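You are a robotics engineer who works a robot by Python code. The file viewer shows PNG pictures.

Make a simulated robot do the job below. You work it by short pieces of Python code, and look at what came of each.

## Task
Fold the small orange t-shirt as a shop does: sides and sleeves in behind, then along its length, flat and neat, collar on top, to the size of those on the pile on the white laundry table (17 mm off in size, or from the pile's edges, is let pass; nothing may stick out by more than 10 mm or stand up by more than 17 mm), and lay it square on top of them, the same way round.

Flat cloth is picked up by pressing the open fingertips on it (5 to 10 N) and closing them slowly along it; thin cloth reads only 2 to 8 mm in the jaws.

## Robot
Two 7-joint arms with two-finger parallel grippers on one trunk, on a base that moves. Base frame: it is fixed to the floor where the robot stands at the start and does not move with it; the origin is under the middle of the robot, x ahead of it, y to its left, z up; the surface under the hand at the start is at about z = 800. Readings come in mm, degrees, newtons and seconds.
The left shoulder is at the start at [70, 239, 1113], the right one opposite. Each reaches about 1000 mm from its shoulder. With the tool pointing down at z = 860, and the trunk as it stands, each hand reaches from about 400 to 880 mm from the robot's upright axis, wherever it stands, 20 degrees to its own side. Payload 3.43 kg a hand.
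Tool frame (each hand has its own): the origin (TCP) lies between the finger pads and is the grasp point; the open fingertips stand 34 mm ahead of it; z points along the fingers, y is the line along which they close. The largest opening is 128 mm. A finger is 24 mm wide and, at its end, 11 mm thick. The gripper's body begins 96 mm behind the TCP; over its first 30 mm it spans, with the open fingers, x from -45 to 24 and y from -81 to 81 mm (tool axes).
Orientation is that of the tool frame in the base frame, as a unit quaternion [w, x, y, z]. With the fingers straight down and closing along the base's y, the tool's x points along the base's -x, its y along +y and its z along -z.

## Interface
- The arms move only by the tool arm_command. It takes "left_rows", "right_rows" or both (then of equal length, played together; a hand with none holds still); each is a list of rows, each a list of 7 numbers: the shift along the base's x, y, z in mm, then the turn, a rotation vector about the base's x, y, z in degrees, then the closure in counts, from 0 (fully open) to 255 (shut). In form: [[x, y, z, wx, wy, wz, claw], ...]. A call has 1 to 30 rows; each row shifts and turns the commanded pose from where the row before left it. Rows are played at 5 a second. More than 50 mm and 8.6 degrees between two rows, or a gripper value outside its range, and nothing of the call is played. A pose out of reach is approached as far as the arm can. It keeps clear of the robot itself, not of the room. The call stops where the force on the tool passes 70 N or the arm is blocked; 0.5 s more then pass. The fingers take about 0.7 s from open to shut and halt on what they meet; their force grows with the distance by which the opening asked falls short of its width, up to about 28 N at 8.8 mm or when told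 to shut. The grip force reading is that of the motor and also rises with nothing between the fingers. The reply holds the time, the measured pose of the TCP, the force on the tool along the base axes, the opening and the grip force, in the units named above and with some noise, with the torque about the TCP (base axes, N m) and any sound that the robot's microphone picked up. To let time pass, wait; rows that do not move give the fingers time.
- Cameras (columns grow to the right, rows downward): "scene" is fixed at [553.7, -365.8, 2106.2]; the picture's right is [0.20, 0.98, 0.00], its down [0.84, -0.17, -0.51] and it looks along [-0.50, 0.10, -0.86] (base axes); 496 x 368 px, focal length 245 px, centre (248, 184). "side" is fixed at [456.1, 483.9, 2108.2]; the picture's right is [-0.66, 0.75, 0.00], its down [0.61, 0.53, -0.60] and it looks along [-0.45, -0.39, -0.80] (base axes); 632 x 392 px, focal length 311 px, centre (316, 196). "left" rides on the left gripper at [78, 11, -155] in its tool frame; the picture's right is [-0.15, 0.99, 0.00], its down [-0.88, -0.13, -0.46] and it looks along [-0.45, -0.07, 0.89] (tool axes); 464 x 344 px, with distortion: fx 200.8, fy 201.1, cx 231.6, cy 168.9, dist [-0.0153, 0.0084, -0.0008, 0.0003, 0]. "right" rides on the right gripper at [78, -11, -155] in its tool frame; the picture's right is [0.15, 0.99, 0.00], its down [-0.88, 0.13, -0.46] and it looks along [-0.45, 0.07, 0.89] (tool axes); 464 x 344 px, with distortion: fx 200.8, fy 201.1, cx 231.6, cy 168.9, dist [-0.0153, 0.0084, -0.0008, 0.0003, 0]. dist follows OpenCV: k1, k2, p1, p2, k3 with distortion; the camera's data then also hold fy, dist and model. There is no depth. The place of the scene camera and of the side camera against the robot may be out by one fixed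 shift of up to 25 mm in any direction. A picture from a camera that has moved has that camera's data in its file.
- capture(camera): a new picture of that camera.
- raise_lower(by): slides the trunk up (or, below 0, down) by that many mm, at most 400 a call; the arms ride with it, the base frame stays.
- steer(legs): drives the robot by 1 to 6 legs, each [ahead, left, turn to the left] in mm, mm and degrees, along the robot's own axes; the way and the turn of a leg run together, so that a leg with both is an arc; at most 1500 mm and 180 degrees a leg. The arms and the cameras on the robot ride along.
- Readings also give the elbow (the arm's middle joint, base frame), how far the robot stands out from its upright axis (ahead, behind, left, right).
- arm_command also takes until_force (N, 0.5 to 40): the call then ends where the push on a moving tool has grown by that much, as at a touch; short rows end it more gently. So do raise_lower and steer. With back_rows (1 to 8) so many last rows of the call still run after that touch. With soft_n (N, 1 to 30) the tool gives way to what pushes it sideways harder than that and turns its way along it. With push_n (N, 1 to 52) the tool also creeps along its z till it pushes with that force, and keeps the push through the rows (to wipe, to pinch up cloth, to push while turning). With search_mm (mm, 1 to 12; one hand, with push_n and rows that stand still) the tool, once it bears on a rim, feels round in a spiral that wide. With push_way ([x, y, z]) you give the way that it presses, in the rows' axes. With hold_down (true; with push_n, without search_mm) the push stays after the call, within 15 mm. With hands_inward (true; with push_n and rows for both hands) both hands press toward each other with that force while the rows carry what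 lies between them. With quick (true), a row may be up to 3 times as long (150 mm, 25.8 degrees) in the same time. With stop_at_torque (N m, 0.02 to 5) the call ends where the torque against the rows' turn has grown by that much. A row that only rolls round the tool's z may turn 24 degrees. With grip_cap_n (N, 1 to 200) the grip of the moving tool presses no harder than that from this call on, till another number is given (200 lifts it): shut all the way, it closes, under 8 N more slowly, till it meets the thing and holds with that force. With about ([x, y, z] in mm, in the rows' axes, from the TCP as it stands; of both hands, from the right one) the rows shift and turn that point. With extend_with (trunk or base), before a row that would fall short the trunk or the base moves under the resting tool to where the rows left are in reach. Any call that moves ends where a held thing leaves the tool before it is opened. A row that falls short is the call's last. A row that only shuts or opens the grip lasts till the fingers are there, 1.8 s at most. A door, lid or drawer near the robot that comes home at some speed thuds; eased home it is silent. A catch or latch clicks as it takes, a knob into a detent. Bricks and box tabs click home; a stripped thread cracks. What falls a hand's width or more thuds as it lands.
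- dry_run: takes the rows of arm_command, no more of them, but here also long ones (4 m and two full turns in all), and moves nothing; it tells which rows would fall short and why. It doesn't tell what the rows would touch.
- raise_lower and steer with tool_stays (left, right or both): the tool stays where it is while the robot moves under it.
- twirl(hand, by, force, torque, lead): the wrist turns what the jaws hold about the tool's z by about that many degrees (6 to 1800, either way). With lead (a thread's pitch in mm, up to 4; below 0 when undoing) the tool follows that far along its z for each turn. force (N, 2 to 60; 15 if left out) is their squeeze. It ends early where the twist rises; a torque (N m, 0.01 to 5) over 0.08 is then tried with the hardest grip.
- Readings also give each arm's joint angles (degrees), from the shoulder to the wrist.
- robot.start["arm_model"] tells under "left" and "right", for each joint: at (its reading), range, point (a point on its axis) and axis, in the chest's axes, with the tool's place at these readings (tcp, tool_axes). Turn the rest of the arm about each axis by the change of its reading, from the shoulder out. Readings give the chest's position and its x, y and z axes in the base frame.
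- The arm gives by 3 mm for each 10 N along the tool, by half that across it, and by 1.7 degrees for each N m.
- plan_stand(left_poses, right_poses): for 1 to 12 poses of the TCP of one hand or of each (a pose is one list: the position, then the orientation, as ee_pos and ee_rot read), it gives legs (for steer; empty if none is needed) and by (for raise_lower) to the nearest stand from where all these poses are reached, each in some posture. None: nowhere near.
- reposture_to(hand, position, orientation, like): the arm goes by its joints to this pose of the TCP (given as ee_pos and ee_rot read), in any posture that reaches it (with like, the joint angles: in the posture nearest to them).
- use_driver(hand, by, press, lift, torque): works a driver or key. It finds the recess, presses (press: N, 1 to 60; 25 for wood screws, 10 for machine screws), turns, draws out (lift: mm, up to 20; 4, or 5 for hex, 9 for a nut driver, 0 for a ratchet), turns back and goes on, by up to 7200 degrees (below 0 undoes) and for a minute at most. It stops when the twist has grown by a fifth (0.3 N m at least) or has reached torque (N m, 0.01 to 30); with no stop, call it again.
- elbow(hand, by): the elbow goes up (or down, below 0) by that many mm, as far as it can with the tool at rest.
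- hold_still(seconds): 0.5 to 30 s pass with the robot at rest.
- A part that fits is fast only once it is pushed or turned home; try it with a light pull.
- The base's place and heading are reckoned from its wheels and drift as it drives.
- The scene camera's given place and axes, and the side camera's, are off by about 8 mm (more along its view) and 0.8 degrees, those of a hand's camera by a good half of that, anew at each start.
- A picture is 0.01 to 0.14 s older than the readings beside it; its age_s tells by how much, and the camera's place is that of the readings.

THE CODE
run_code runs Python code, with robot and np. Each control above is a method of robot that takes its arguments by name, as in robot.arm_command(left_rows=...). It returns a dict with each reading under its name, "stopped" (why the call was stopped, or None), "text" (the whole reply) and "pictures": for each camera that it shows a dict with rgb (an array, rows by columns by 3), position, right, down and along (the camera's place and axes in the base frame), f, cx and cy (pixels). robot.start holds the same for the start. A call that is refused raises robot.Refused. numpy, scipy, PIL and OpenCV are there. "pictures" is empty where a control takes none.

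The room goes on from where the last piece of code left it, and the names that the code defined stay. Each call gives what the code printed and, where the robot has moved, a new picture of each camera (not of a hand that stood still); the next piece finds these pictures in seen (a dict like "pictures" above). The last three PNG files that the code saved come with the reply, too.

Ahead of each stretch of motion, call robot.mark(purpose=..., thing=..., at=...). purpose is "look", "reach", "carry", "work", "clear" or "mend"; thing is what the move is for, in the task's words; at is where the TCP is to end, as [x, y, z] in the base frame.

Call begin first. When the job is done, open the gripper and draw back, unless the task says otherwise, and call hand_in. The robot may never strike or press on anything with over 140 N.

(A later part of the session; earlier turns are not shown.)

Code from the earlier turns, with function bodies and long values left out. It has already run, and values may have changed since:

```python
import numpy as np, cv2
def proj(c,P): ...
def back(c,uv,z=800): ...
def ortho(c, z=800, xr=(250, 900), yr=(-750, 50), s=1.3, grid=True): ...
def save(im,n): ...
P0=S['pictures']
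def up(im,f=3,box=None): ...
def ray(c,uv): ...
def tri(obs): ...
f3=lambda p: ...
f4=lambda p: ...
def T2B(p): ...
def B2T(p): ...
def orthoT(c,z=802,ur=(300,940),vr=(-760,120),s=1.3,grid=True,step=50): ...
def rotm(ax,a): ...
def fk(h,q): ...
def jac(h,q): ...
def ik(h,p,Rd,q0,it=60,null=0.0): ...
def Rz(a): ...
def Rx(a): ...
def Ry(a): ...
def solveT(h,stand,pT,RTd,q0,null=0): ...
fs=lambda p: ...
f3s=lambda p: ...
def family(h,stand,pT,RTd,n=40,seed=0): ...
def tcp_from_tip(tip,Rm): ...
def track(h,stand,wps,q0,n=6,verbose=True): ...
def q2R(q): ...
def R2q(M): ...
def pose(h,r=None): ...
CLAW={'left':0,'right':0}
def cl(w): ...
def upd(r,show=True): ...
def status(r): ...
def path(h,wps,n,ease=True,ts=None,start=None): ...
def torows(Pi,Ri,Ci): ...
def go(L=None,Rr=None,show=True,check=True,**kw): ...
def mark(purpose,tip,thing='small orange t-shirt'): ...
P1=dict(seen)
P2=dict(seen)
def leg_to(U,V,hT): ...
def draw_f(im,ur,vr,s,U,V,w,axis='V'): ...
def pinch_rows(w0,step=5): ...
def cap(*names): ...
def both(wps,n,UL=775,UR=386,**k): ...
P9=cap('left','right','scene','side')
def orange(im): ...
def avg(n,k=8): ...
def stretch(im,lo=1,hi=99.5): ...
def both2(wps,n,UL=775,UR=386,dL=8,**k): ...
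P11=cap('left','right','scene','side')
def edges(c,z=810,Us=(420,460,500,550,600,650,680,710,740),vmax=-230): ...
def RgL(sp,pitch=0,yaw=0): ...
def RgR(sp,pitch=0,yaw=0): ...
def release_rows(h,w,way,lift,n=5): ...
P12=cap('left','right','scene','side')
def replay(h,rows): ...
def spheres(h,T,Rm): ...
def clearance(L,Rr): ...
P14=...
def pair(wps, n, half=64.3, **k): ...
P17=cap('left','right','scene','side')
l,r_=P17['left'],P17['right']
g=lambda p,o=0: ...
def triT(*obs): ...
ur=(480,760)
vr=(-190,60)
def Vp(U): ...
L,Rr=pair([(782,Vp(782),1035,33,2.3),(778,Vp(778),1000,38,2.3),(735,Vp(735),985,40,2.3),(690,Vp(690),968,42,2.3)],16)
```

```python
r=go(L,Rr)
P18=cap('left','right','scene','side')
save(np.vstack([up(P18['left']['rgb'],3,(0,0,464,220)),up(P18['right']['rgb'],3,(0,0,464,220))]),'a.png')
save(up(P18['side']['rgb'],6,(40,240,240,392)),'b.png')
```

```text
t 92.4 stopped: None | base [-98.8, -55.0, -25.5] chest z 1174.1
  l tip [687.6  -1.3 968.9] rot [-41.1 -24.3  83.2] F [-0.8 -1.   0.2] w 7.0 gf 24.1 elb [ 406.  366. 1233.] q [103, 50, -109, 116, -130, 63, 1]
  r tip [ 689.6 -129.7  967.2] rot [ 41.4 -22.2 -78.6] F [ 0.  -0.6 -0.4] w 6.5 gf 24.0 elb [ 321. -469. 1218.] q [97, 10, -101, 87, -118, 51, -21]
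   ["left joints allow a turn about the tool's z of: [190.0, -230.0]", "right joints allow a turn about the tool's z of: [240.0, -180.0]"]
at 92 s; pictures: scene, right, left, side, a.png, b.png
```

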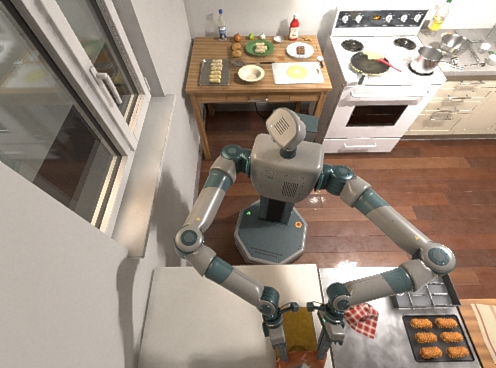

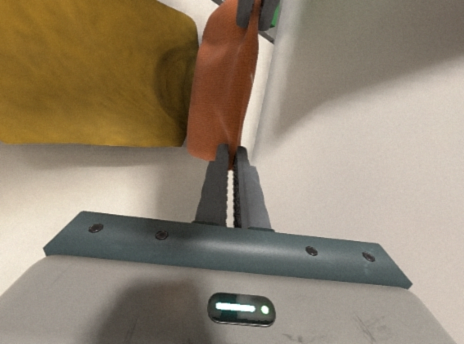

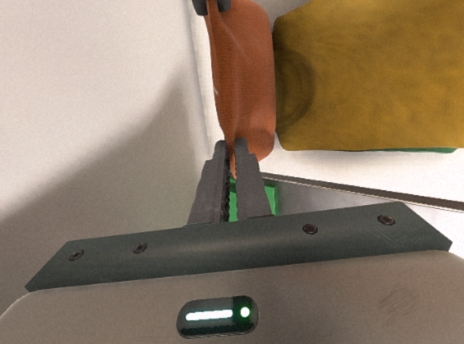

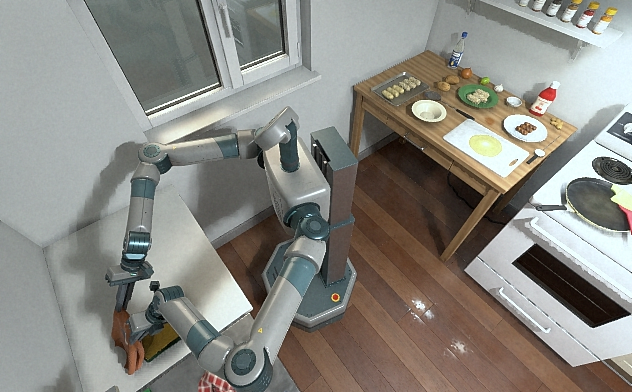

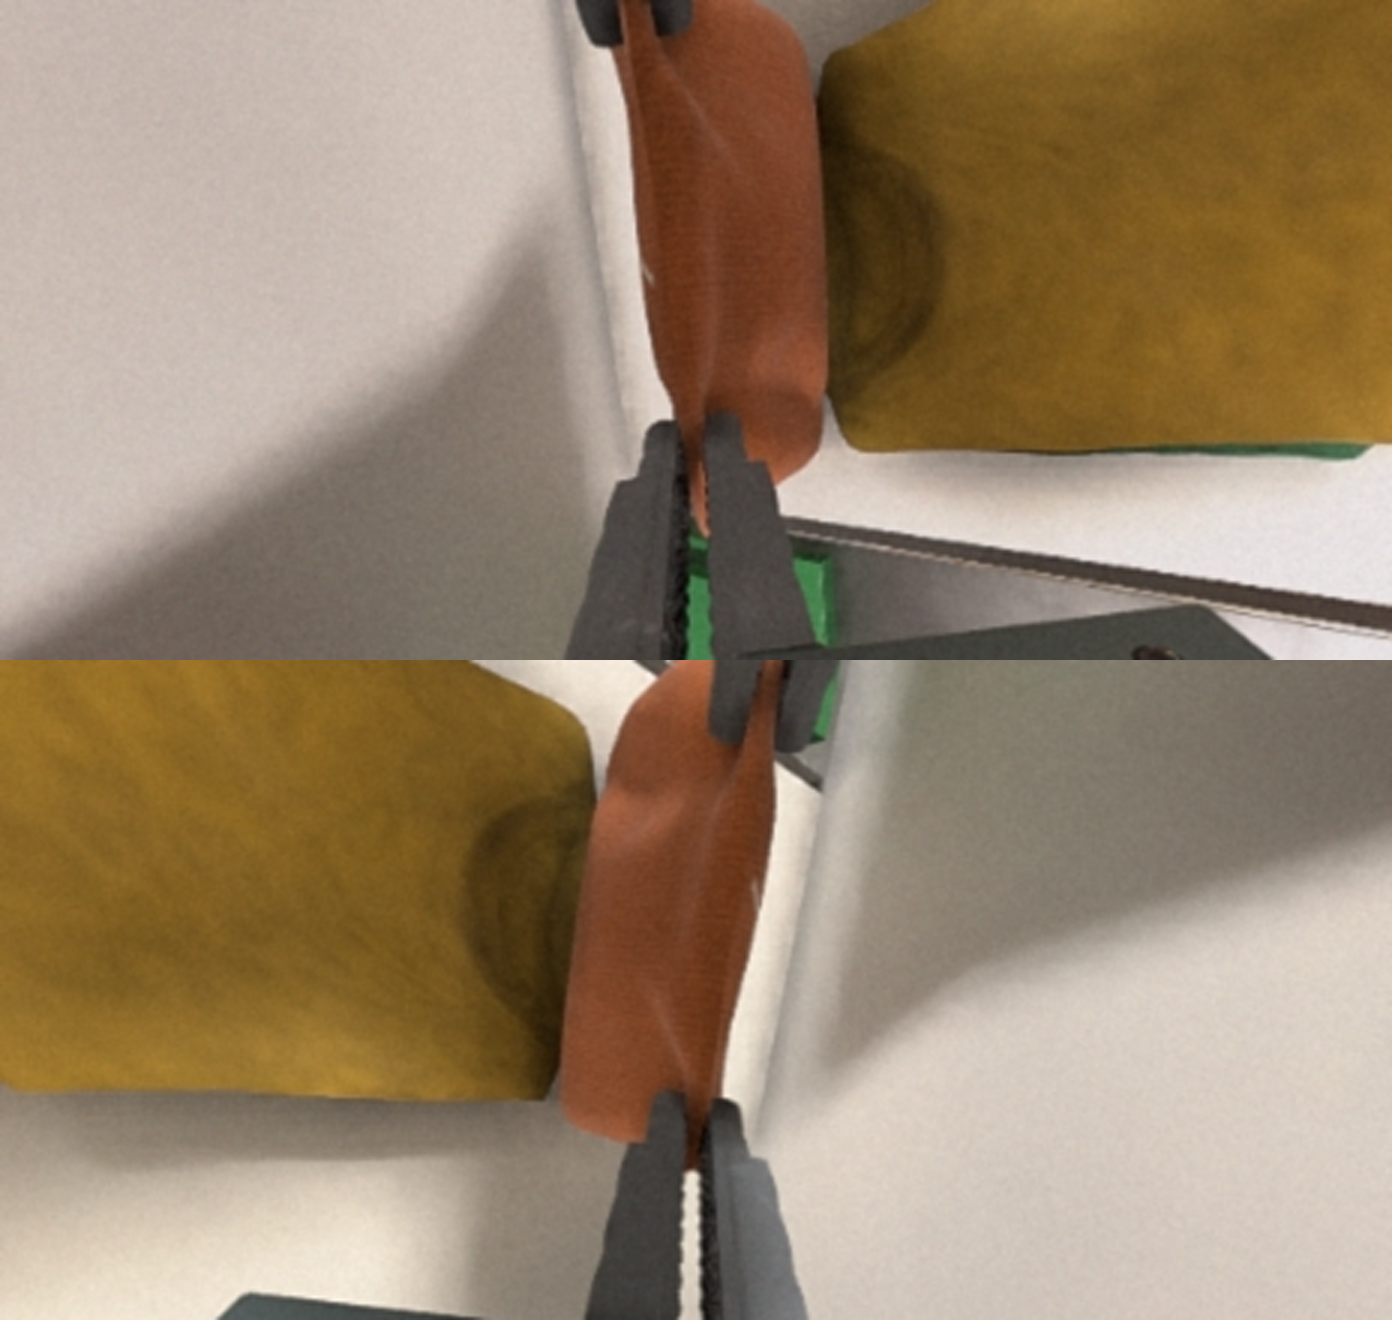

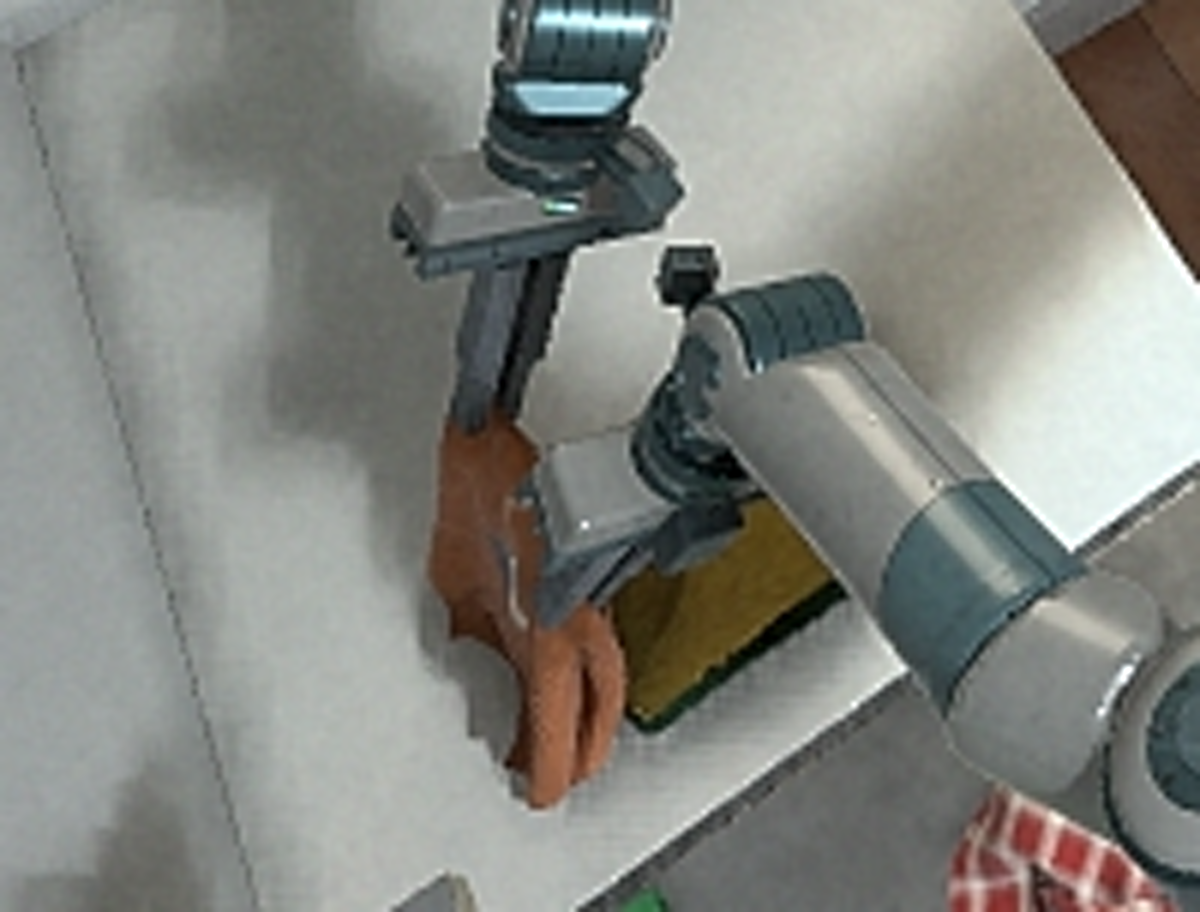

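```python
mark('carry',(527,-7,852))
L,Rr=pair([(610,Vp(610),906,44,2.3),(560,Vp(560),868,45.5,2.3),(531,Vp(531),853,46,2.3)],16)
r=go(L,Rr)
P19=cap('left','right','scene','side')
save(np.vstack([up(P19['left']['rgb'],3,(0,0,464,220)),up(P19['right']['rgb'],3,(0,0,464,220))]),'a.png')
save(np.hstack([up(P19['side']['rgb'],7,(110,270,230,380)),up(P19['scene']['rgb'],10,(255,291,335,368))]),'b.png')
```

```text
t 96.8 stopped: None | base [-98.8, -55.0, -25.5] chest z 1172.9
  l tip [528.1  -7.2 854.4] rot [-44.  -27.9  81.6] F [ 0.2 -2.3  2.4] w 7.0 gf 25.6 elb [ 417.  352. 1142.] q [87, 48, -115, 140, -161, 84, 27]
  r tip [ 533.3 -137.6  853.2] rot [ 44.8 -26.  -77.5] F [-0.5  1.9  1.9] w 6.5 gf 23.6 elb [ 294. -526. 1120.] q [84, 18, -106, 118, -153, 66, 7]
   ["left joints allow a turn about the tool's z of: [220.0, -180.0]", "right joints allow a turn about the tool's z of: [220.0, -230.0]"]
at 97 s; pictures: scene, right, left, side, a.png, b.png
```

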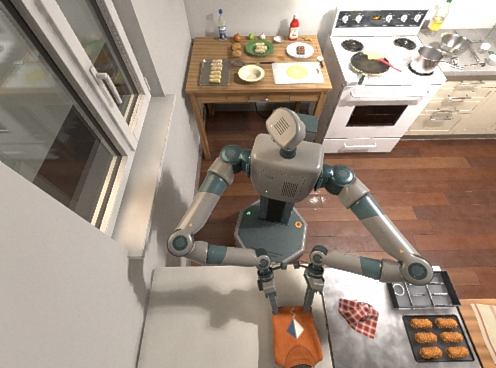

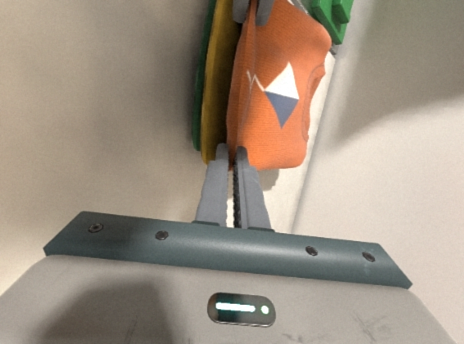

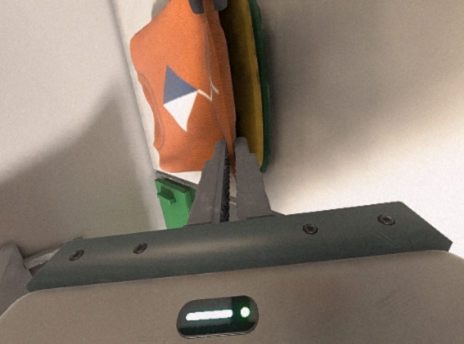

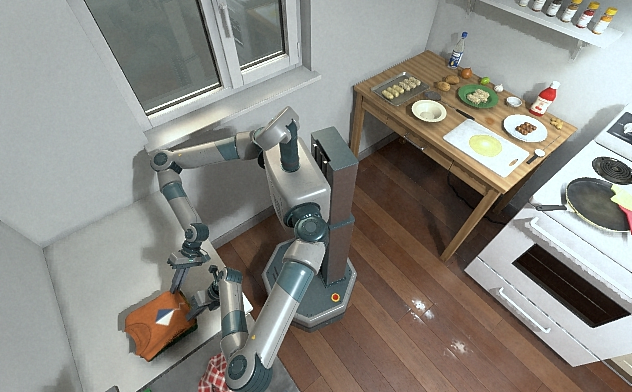

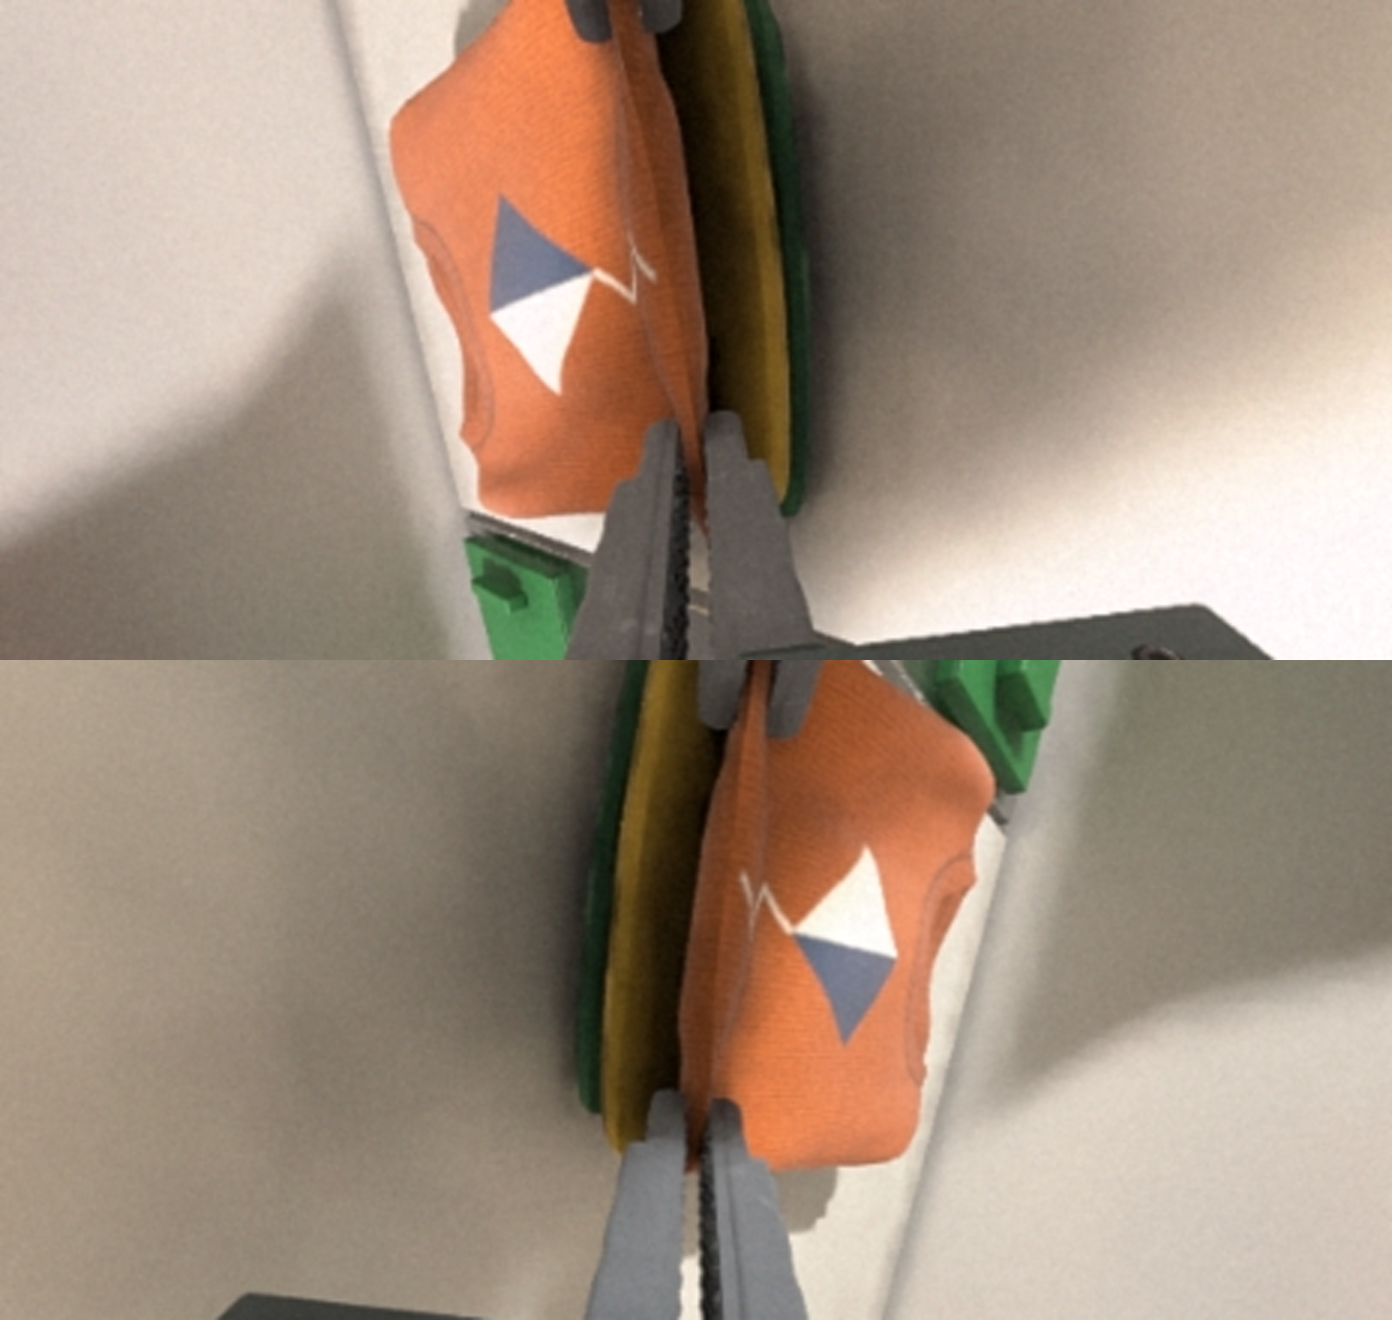

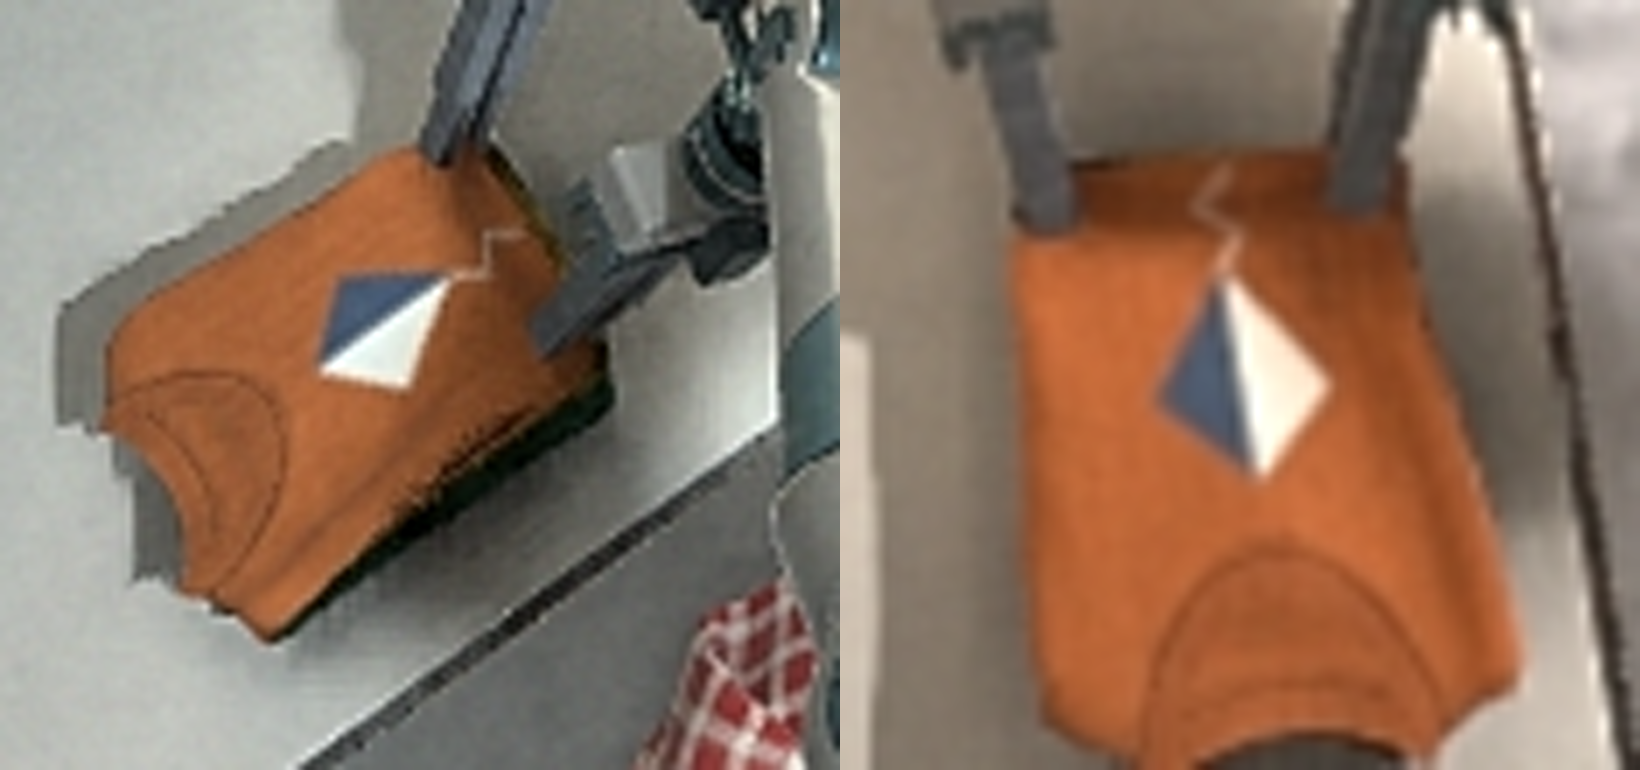

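```python
l,r_=P19['left'],P19['right']
print('cams',B2T(l['position']),B2T(r_['position']))
for n,a,b in (('kite bottom',(595,272),(792,932)),('kite L',(560,395),(867,845)),('kite R',(500,193),(845,1046)),('kite top',(490,316),(897,957)),('tail end',(655,278),(742,873)),('collar tip L',(461,437),(976,880)),('bulge L',(487,505),(992,785)),('bulge R',(392,125),(905,1152))):
    print(n,triT((l,g(a)),(r_,g(b,660))))
ur=(480,770);vr=(-200,70)
save(np.hstack([orthoT(P2['scene'] if False else P14['scene'],z=832,ur=ur,vr=vr,s=3,step=20),orthoT(P19['scene'],z=852,ur=ur,vr=vr,s=3,step=20)]),'a.png')
save(np.hstack([orthoT(P14['side'],z=832,ur=ur,vr=vr,s=3,step=20),orthoT(P19['side'],z=852,ur=ur,vr=vr,s=3,step=20)]),'b.png')
```

```text
cams [375.9 -49.3 986.1] [ 377.7 -108.8  984.5]
kite bottom (array([564.8, -72. , 857.8]), [1.2, 1.2])
kite L (array([612.7, -28.4, 853. ]), [1.5, 1.5])
kite R (array([ 608.5, -106.9,  865.1]), [1.8, 1.8])
kite top (array([643.4, -65. , 862.7]), [2.2, 2.2])
tail end (array([523.1, -64.7, 865.2]), [1.1, 1.1])
collar tip L (array([756.7,  -1.3, 846.7]), [2.1, 2.1])
bulge L (array([735.3,  40. , 849.3]), [1.1, 1.1])
bulge R (array([ 698.4, -155.8,  866.9]), [1.8, 1.8])
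at 97 s; pictures: a.png, b.png
```

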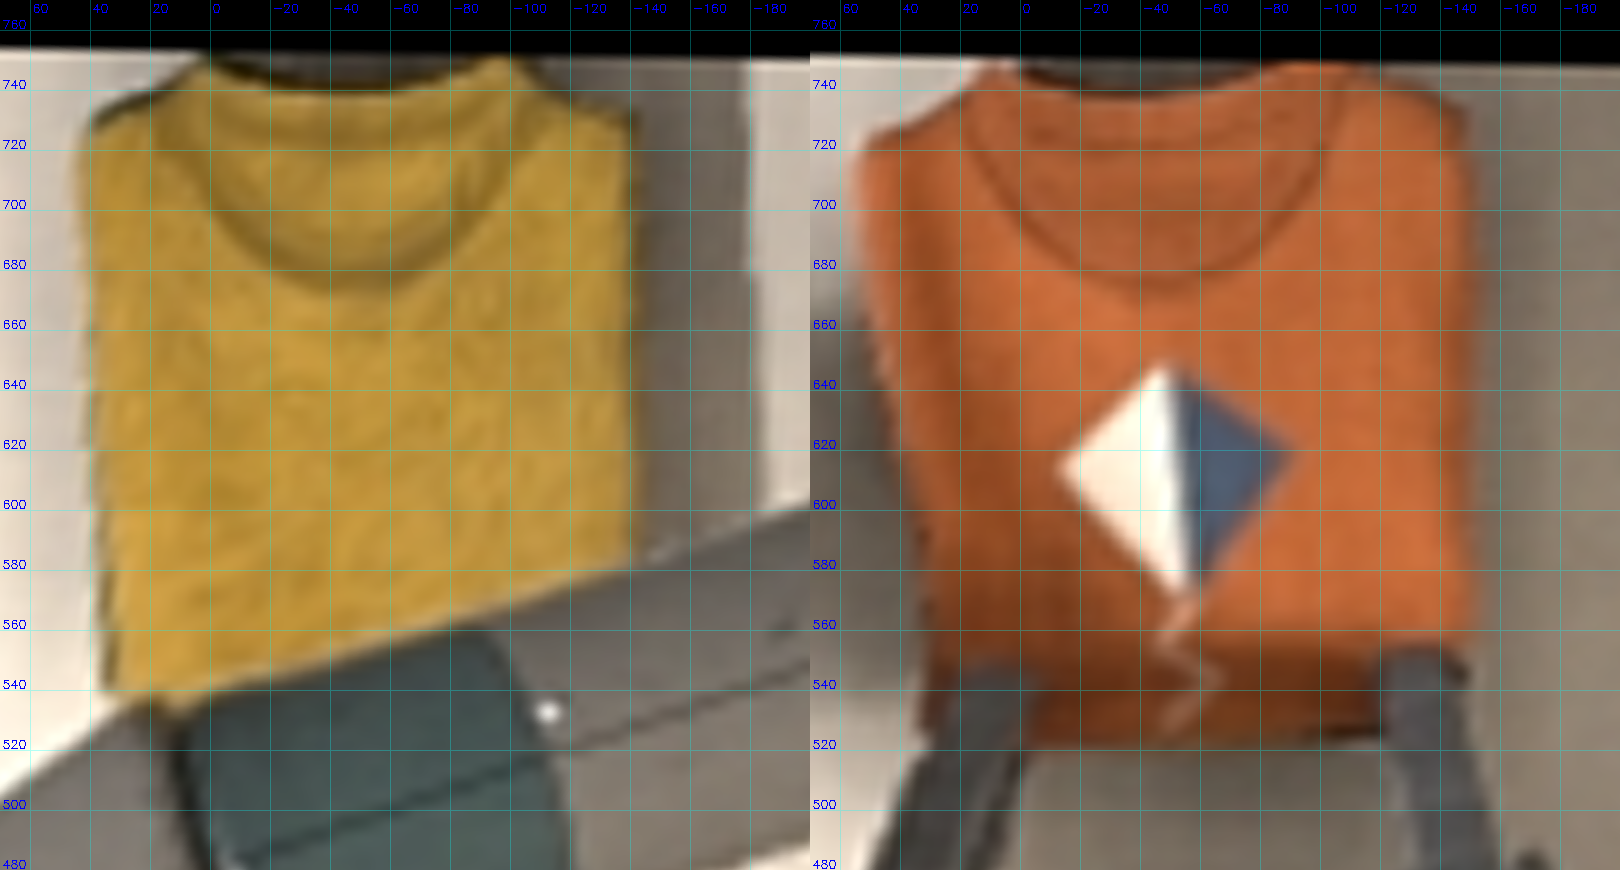

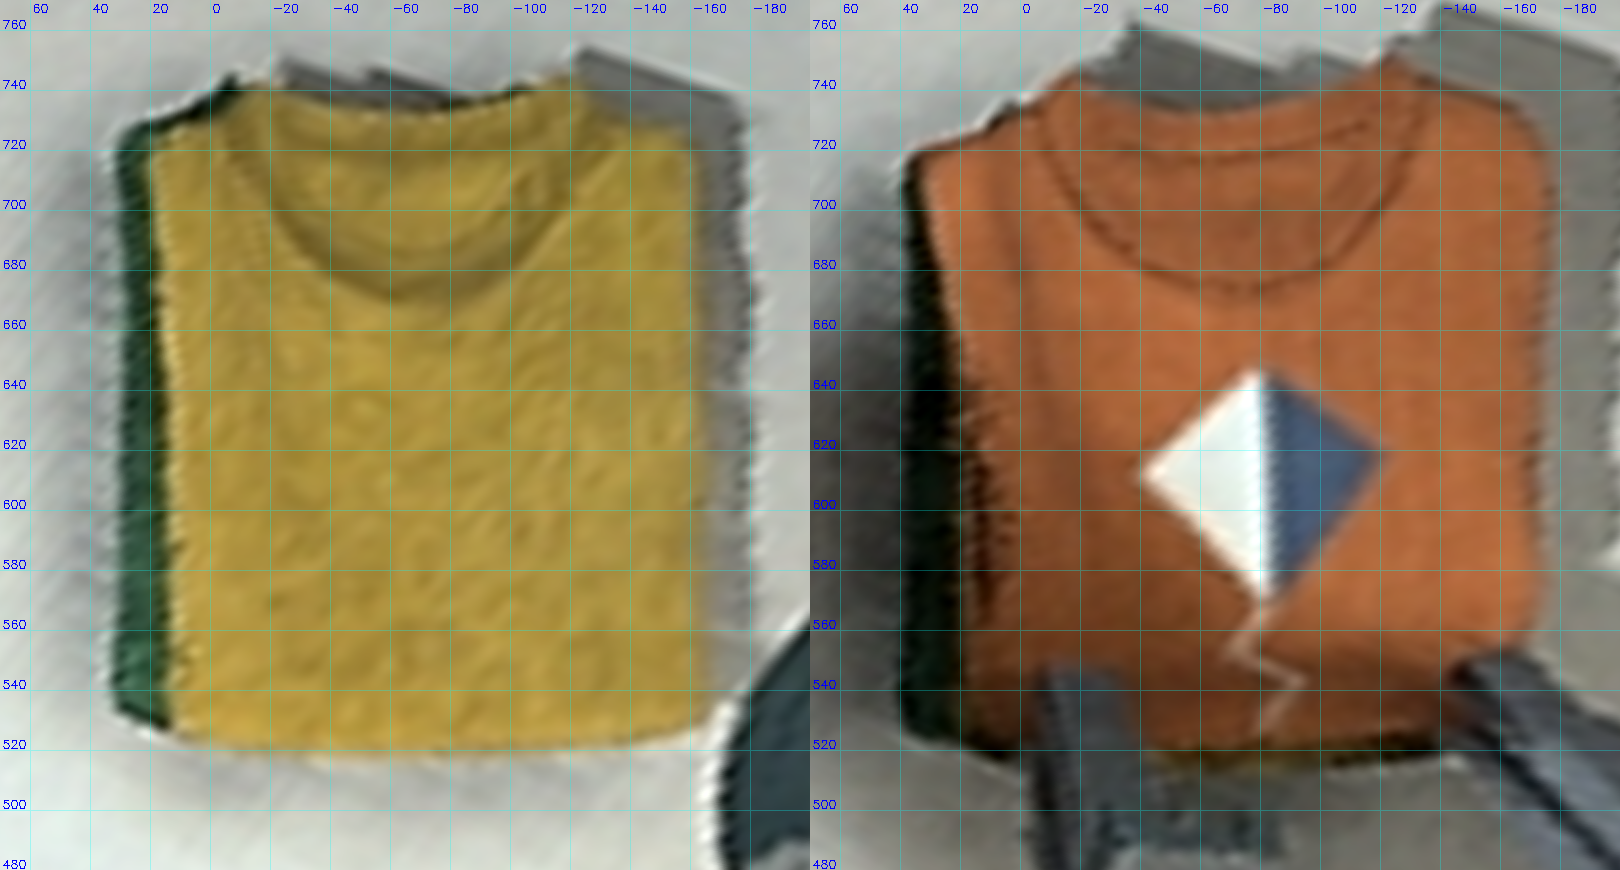

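```python
mark('clear',(470,-5,935))
def pair_seq(seq,half=64.3):
    out=[]
    for h,sg,Rg in (('left',1,RgL),('right',-1,RgR)):
        p,Rm=pose(h); Pi=[p];Ri=[Rm];Ci=[CLAW[h]]
        for U,V,z,pt,c in seq:
            Pi.append(np.array([U,V,z])+sg*(Rz(2.3)@np.array([0,half,0]))); Ri.append(Rg(12,pt,2.3)); Ci.append(c)
        out.append(torows(Pi,Ri,Ci))
    return out
V0=-69.5; c=cl(22)
seq=[(531,V0,851,46,255),(531,V0,851,46,c),(531,V0,851,46,c),(526,V0,854,46,c),(517,V0,860,45,c),(506,V0,867,43,c),(494,V0,877,40,c),(483,V0,891,36,c),(475,V0,908,31,c),(471,V0,925,27,c),(470,V0,935,25,c)]
L,Rr=pair_seq(seq)
r=go(L,Rr)
P20={n:avg(n,6) for n in ('left','right','scene','side')}
save(np.vstack([up(P20['left']['rgb'],3,(0,0,464,220)),up(P20['right']['rgb'],3,(0,0,464,220))]),'a.png')
save(np.hstack([up(P20['side']['rgb'],7,(110,270,230,380)),up(P20['scene']['rgb'],10,(255,291,335,368))]),'b.png')
ur=(480,770);vr=(-200,70)
save(np.hstack([orthoT(P20['scene'],z=855,ur=ur,vr=vr,s=3,step=20),orthoT(P20['side'],z=855,ur=ur,vr=vr,s=3,step=20)]),'c.png')
```

```text
DRY: left hand would fall short: row 7, 8 (row 7: joint 4 at its end (1 is at the shoulder); short by 7.0 mm and 1.0 degrees; another posture of the arm reaches the last pose; with extend_with the robot looks for a place from which the rows are in reach)
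at 97 s; pictures: scene, side, a.png, b.png, c.png
```

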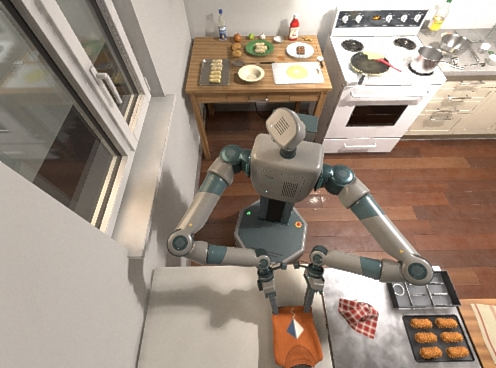

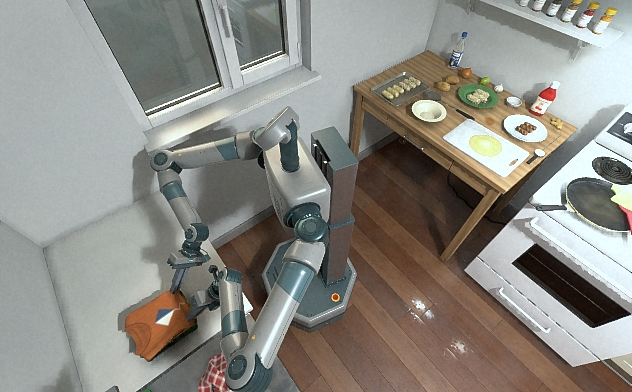

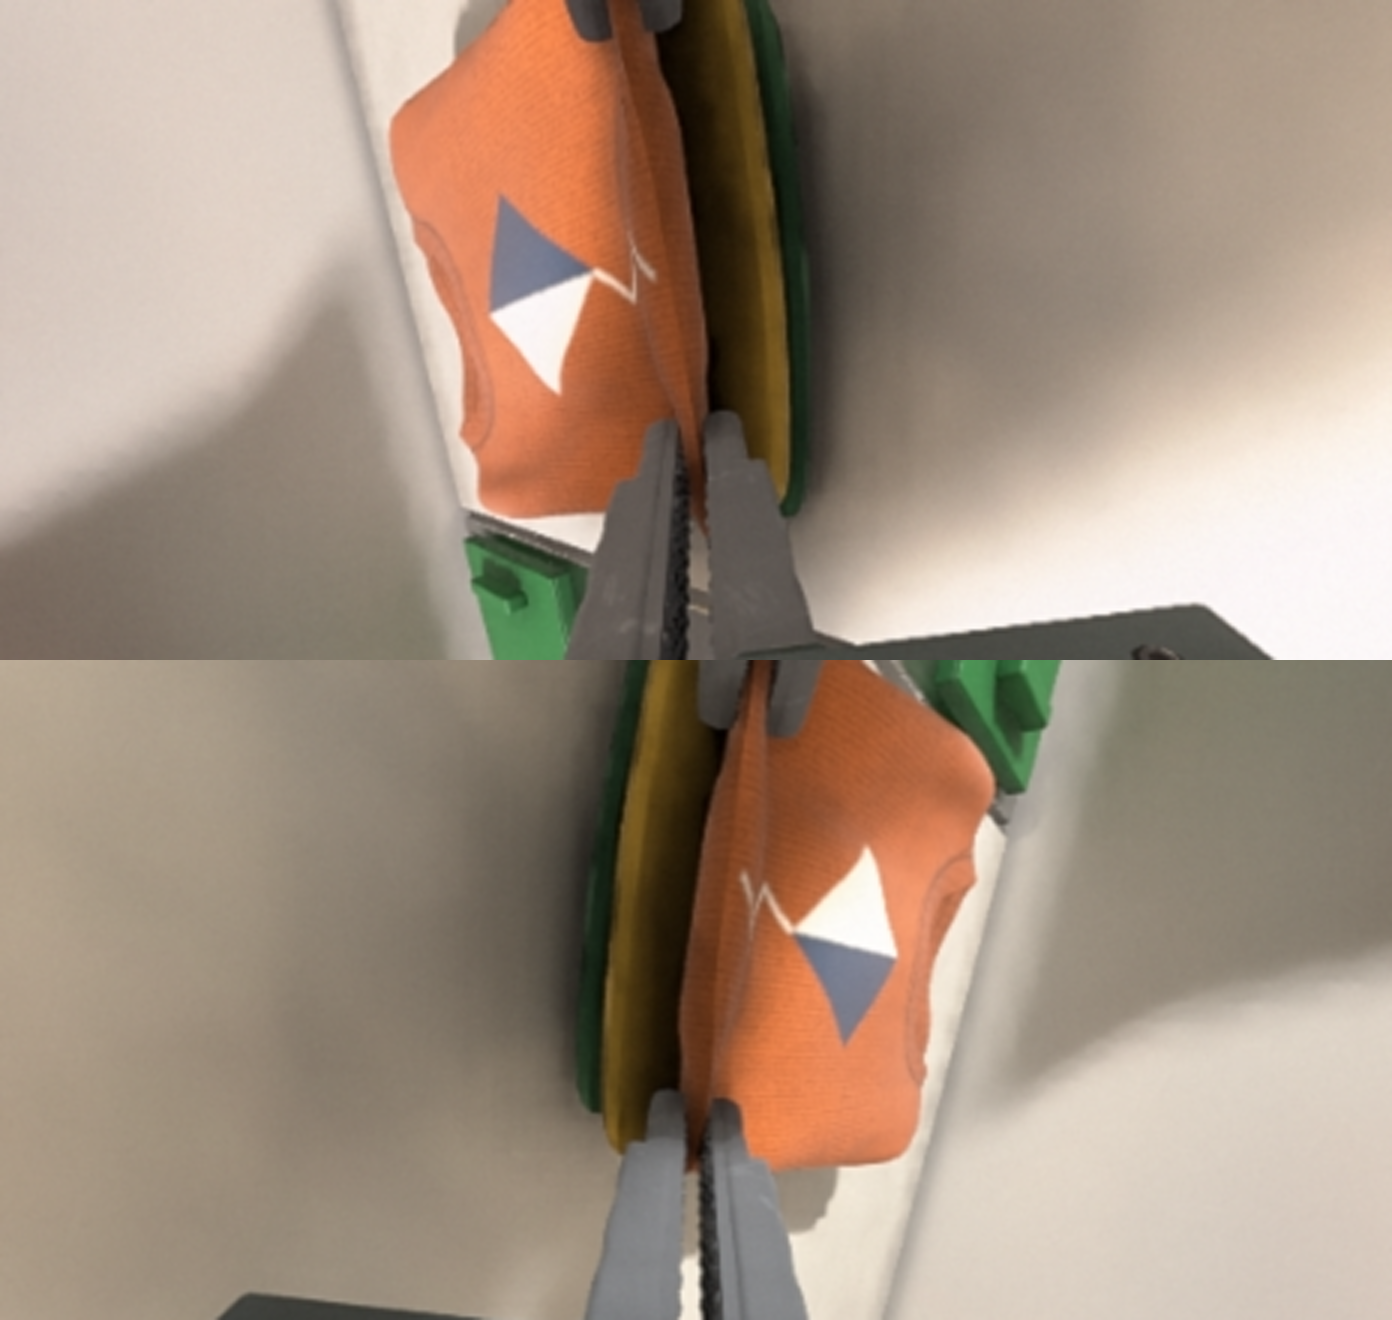

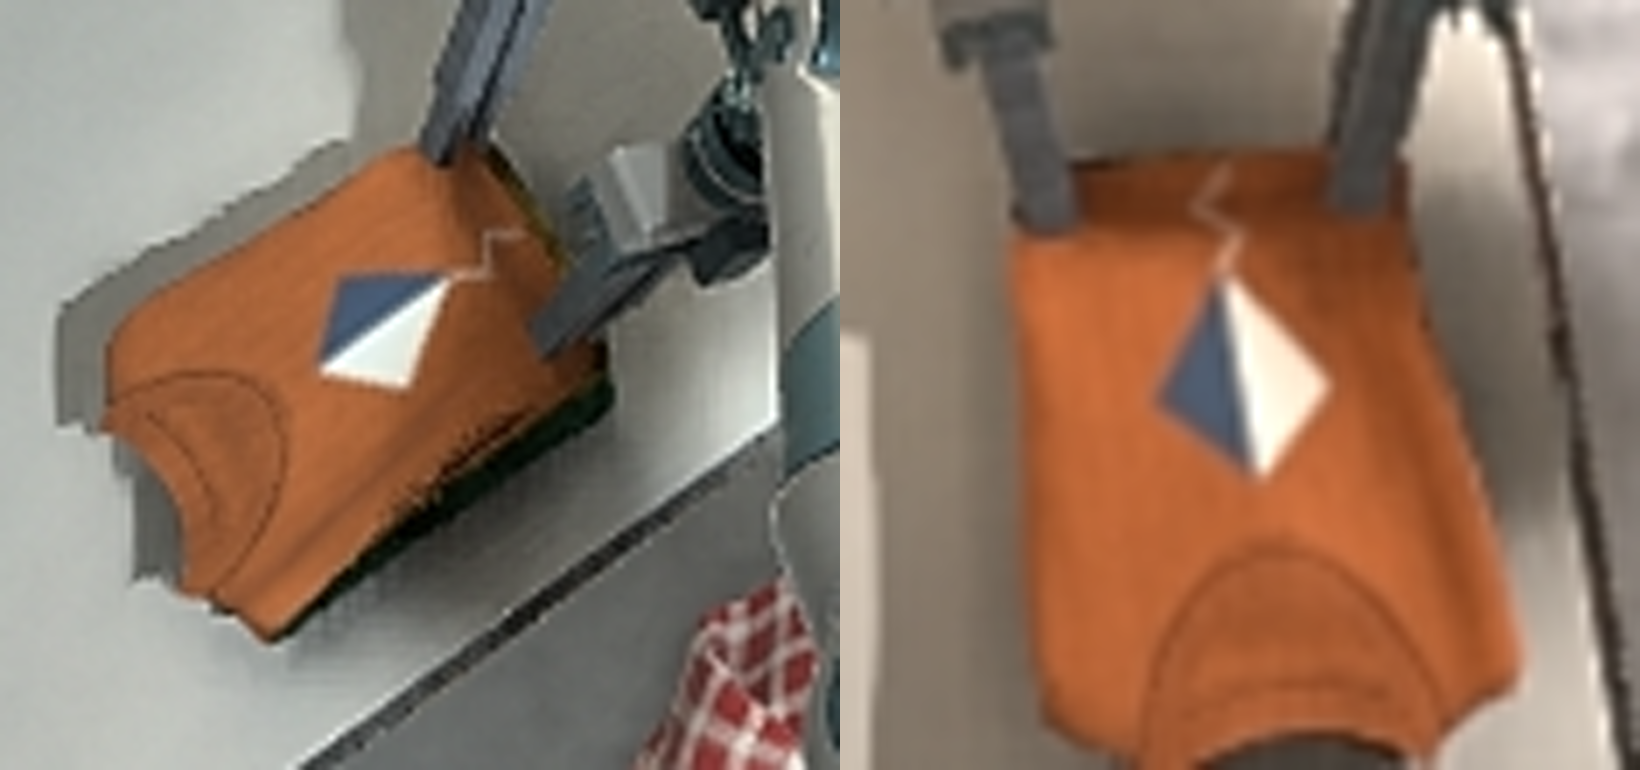

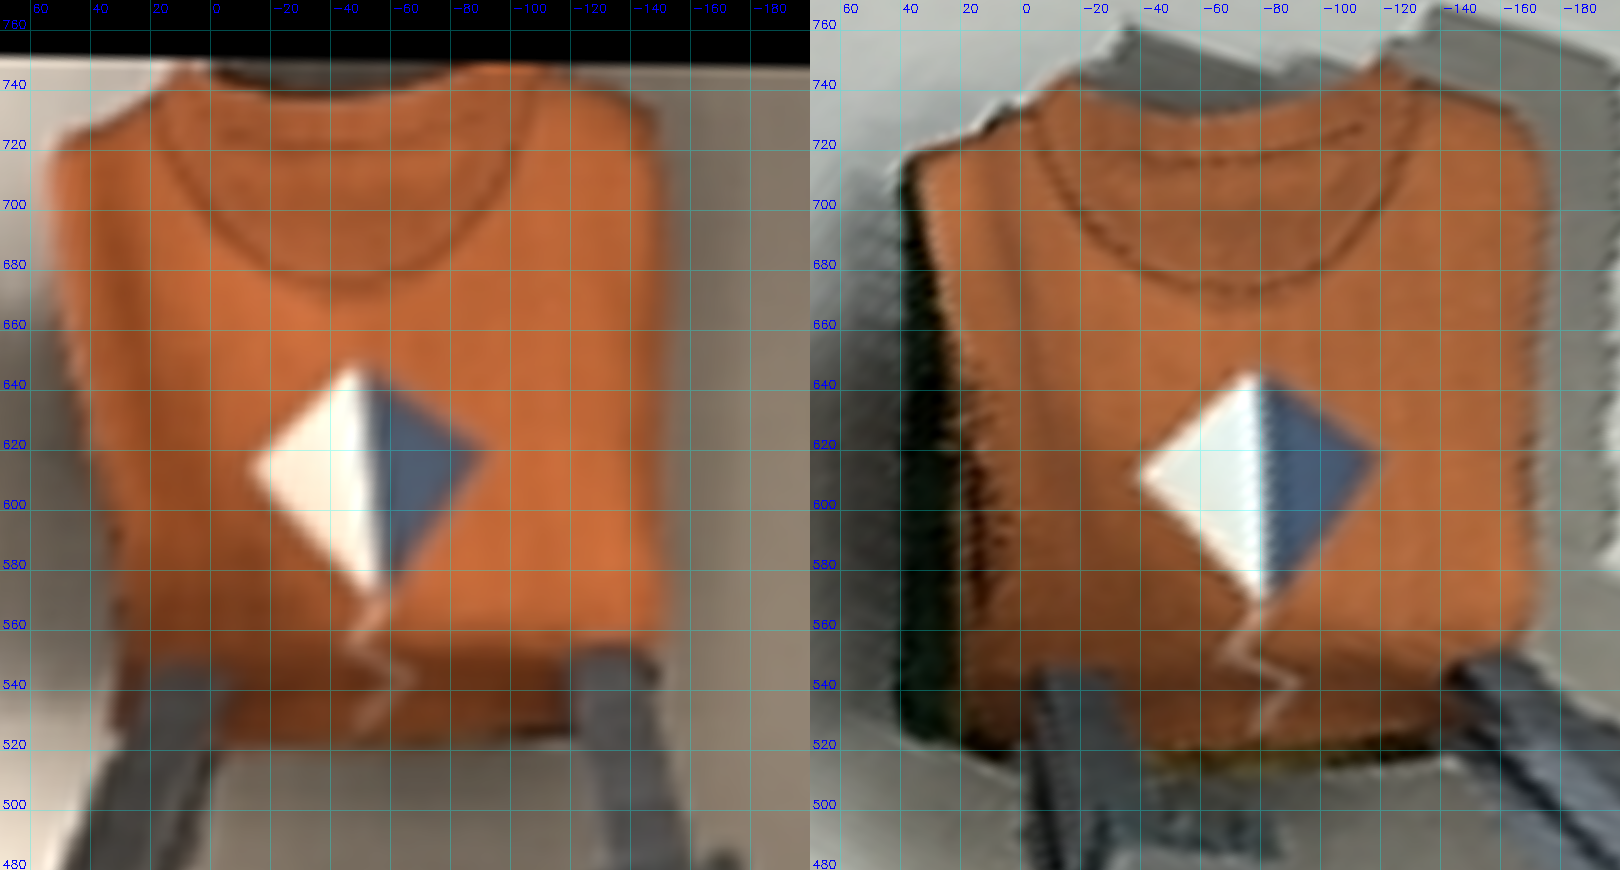

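```python
from scipy.ndimage import map_coordinates, gaussian_filter1d
PC=np.array([620,-68.]); PY=2.3
def sample(c,pts):
    uv,_=proj(c,T2B(pts)); im=c['rgb'].astype(float)
    return np.stack([map_coordinates(im[...,k],[uv[...,1],uv[...,0]],order=3,mode='nearest') for k in range(3)],-1)
def edge_on(c,p0,p1,z,n=121):
    t=np.linspace(0,1,n); P=np.c_[np.outer(1-t,p0)+np.outer(t,p1),np.full(n,z)]
    s=sample(c,P); ch=(s[:,0]-s[:,2])
    ch=ch/(s.sum(1)/3)**0.5
    a=np.median(ch[:n//5]); b=np.median(ch[-n//5:]); mid=(a+b)/2
    i=np.where((ch[:-1]-mid)*(ch[1:]-mid)<=0)[0]
    if not len(i): return np.nan
    i=i[-1]; f=(mid-ch[i])/(ch[i+1]-ch[i]); return (P[i,:2]*(1-f)+P[i+1,:2]*f)
sp=dict(P0['scene']); sp['rgb']=np.mean([P[ 'scene']['rgb'].astype(float) for P in (P0,P1,P9,P11,P12)],0)
print('U   pile L  R  w | shirt L  R  w | dL dR')
for U in (540,560,580,600,620,640,660,680,700,712):
    a=edge_on(sp,(U,15),(U,68),825)[1]; b=edge_on(sp,(U,-115),(U,-175),825)[1]
    a2=edge_on(P20['scene'],(U,15),(U,75),856)[1]; b2=edge_on(P20['scene'],(U,-120),(U,-180),858)[1]
    print(U,np.round([a,b,a-b,a2,b2,a2-b2,a2-a,b-b2],1))
print('strip on table')
for U in (420,500,600,660,700,740):
    a=edge_on(P12['scene'],(U,-400),(U,-340),809)[1]; b=edge_on(P12['scene'],(U,-510),(U,-570),809)[1]; print(U,np.round([a,b,a-b],1))
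print('flat'); 
for U in (450,600):
    a=edge_on(P2['scene'],(U,-300),(U,-245),803)[1]; b=edge_on(P2['scene'],(U,-575),(U,-635),803)[1]; print(U,np.round([a,b,a-b],1))
```

```text
U   pile L  R  w | shirt L  R  w | dL dR
540 [  32.6 -142.1  174.7   35.4 -146.9  182.3    2.8    4.8]
560 [  34.2 -141.5  175.8   29.3 -151.6  180.9   -4.9   10.1]
580 [  35.5 -140.5  176.    31.4 -151.5  183.    -4.1   11.1]
600 [  36.7 -140.6  177.3   34.8 -149.8  184.6   -1.9    9.2]
620 [  38.8 -140.   178.8   39.1 -149.6  188.7    0.3    9.6]
640 [  39.9 -139.9  179.8   43.4 -150.5  193.8    3.5   10.5]
660 [  41.2 -140.5  181.7   47.3 -151.5  198.8    6.    11. ]
680 [  42.1 -140.7  182.8   50.4 -152.   202.4    8.3   11.4]
700 [  42.8 -139.2  182.    52.3 -151.4  203.7    9.5   12.2]
712 [  44.1 -137.9  182.    53.  -150.2  203.2    9.    12.3]
strip on table
420 [-378.2 -547.8  169.7]
500 [-377.2 -544.8  167.6]
600 [-372.2 -542.8  170.6]
660 [-369.6 -542.4  172.8]
700 [-367.1 -539.7  172.6]
740 [-362.9 -538.4  175.5]
flat
450 [-269.8 -604.2  334.5]
600 [-269.  -604.7  335.7]
at 97 s; pictures: none, as the robot has not moved
```

```python
mark('mend',(612,-266,955))
L,Rr=pair([(590,-69,915,42,2.3),(650,-72,1020,32,2),(665,-170,1066,24,1),(655,-310,1035,20,0),(640,-330,1010,20,0),(598,-330,989,14,0)],30)
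print(np.linalg.norm(np.array(L)[:,:3],axis=1).max(),min(clearance(L,Rr)))
r=go(L,Rr)
def views(P,box=(60,215,210,340)):
    a=np.hstack([up(P['left']['rgb'],2,(40,0,424,200)),up(P['right']['rgb'],2,(40,0,424,200))])
    b=up(P['side']['rgb'],5,box); c=up(P['scene']['rgb'],5,(190,368-(box[3]-box[1]),330,368)); b=np.hstack([b,c])
    W=max(a.shape[1],b.shape[1]); pad=lambda x:np.pad(x,((0,0),(0,W-x.shape[1]),(0,0)))
    return np.vstack([pad(a),pad(b)])
P21=cap('left','right','scene','side'); save(views(P21),'a.png')
```

```text
30.280804054505225 8
t 104.4 stopped: None | base [-98.8, -55.0, -25.5] chest z 1173.5
  l tip [ 598.3 -266.1  988.2] rot [-19.9  -1.8  87.9] F [-0.5 -0.5  0.1] w 6.8 gf 24.1 elb [ 461.  121. 1273.] q [104, 16, -101, 87, -89, 71, -5]
  r tip [ 598.2 -395.   988.2] rot [ 20.2  -1.3 -87.8] F [-0.1 -0.3 -0.5] w 6.2 gf 24.1 elb [ 232. -610. 1232.] q [99, 32, -94, 81, -80, 74, -58]
   ["left joints allow a turn about the tool's z of: [160.0, -180.0]", "right joints allow a turn about the tool's z of: [250.0, -110.0]"]
at 104 s; pictures: scene, right, left, side, a.png
```

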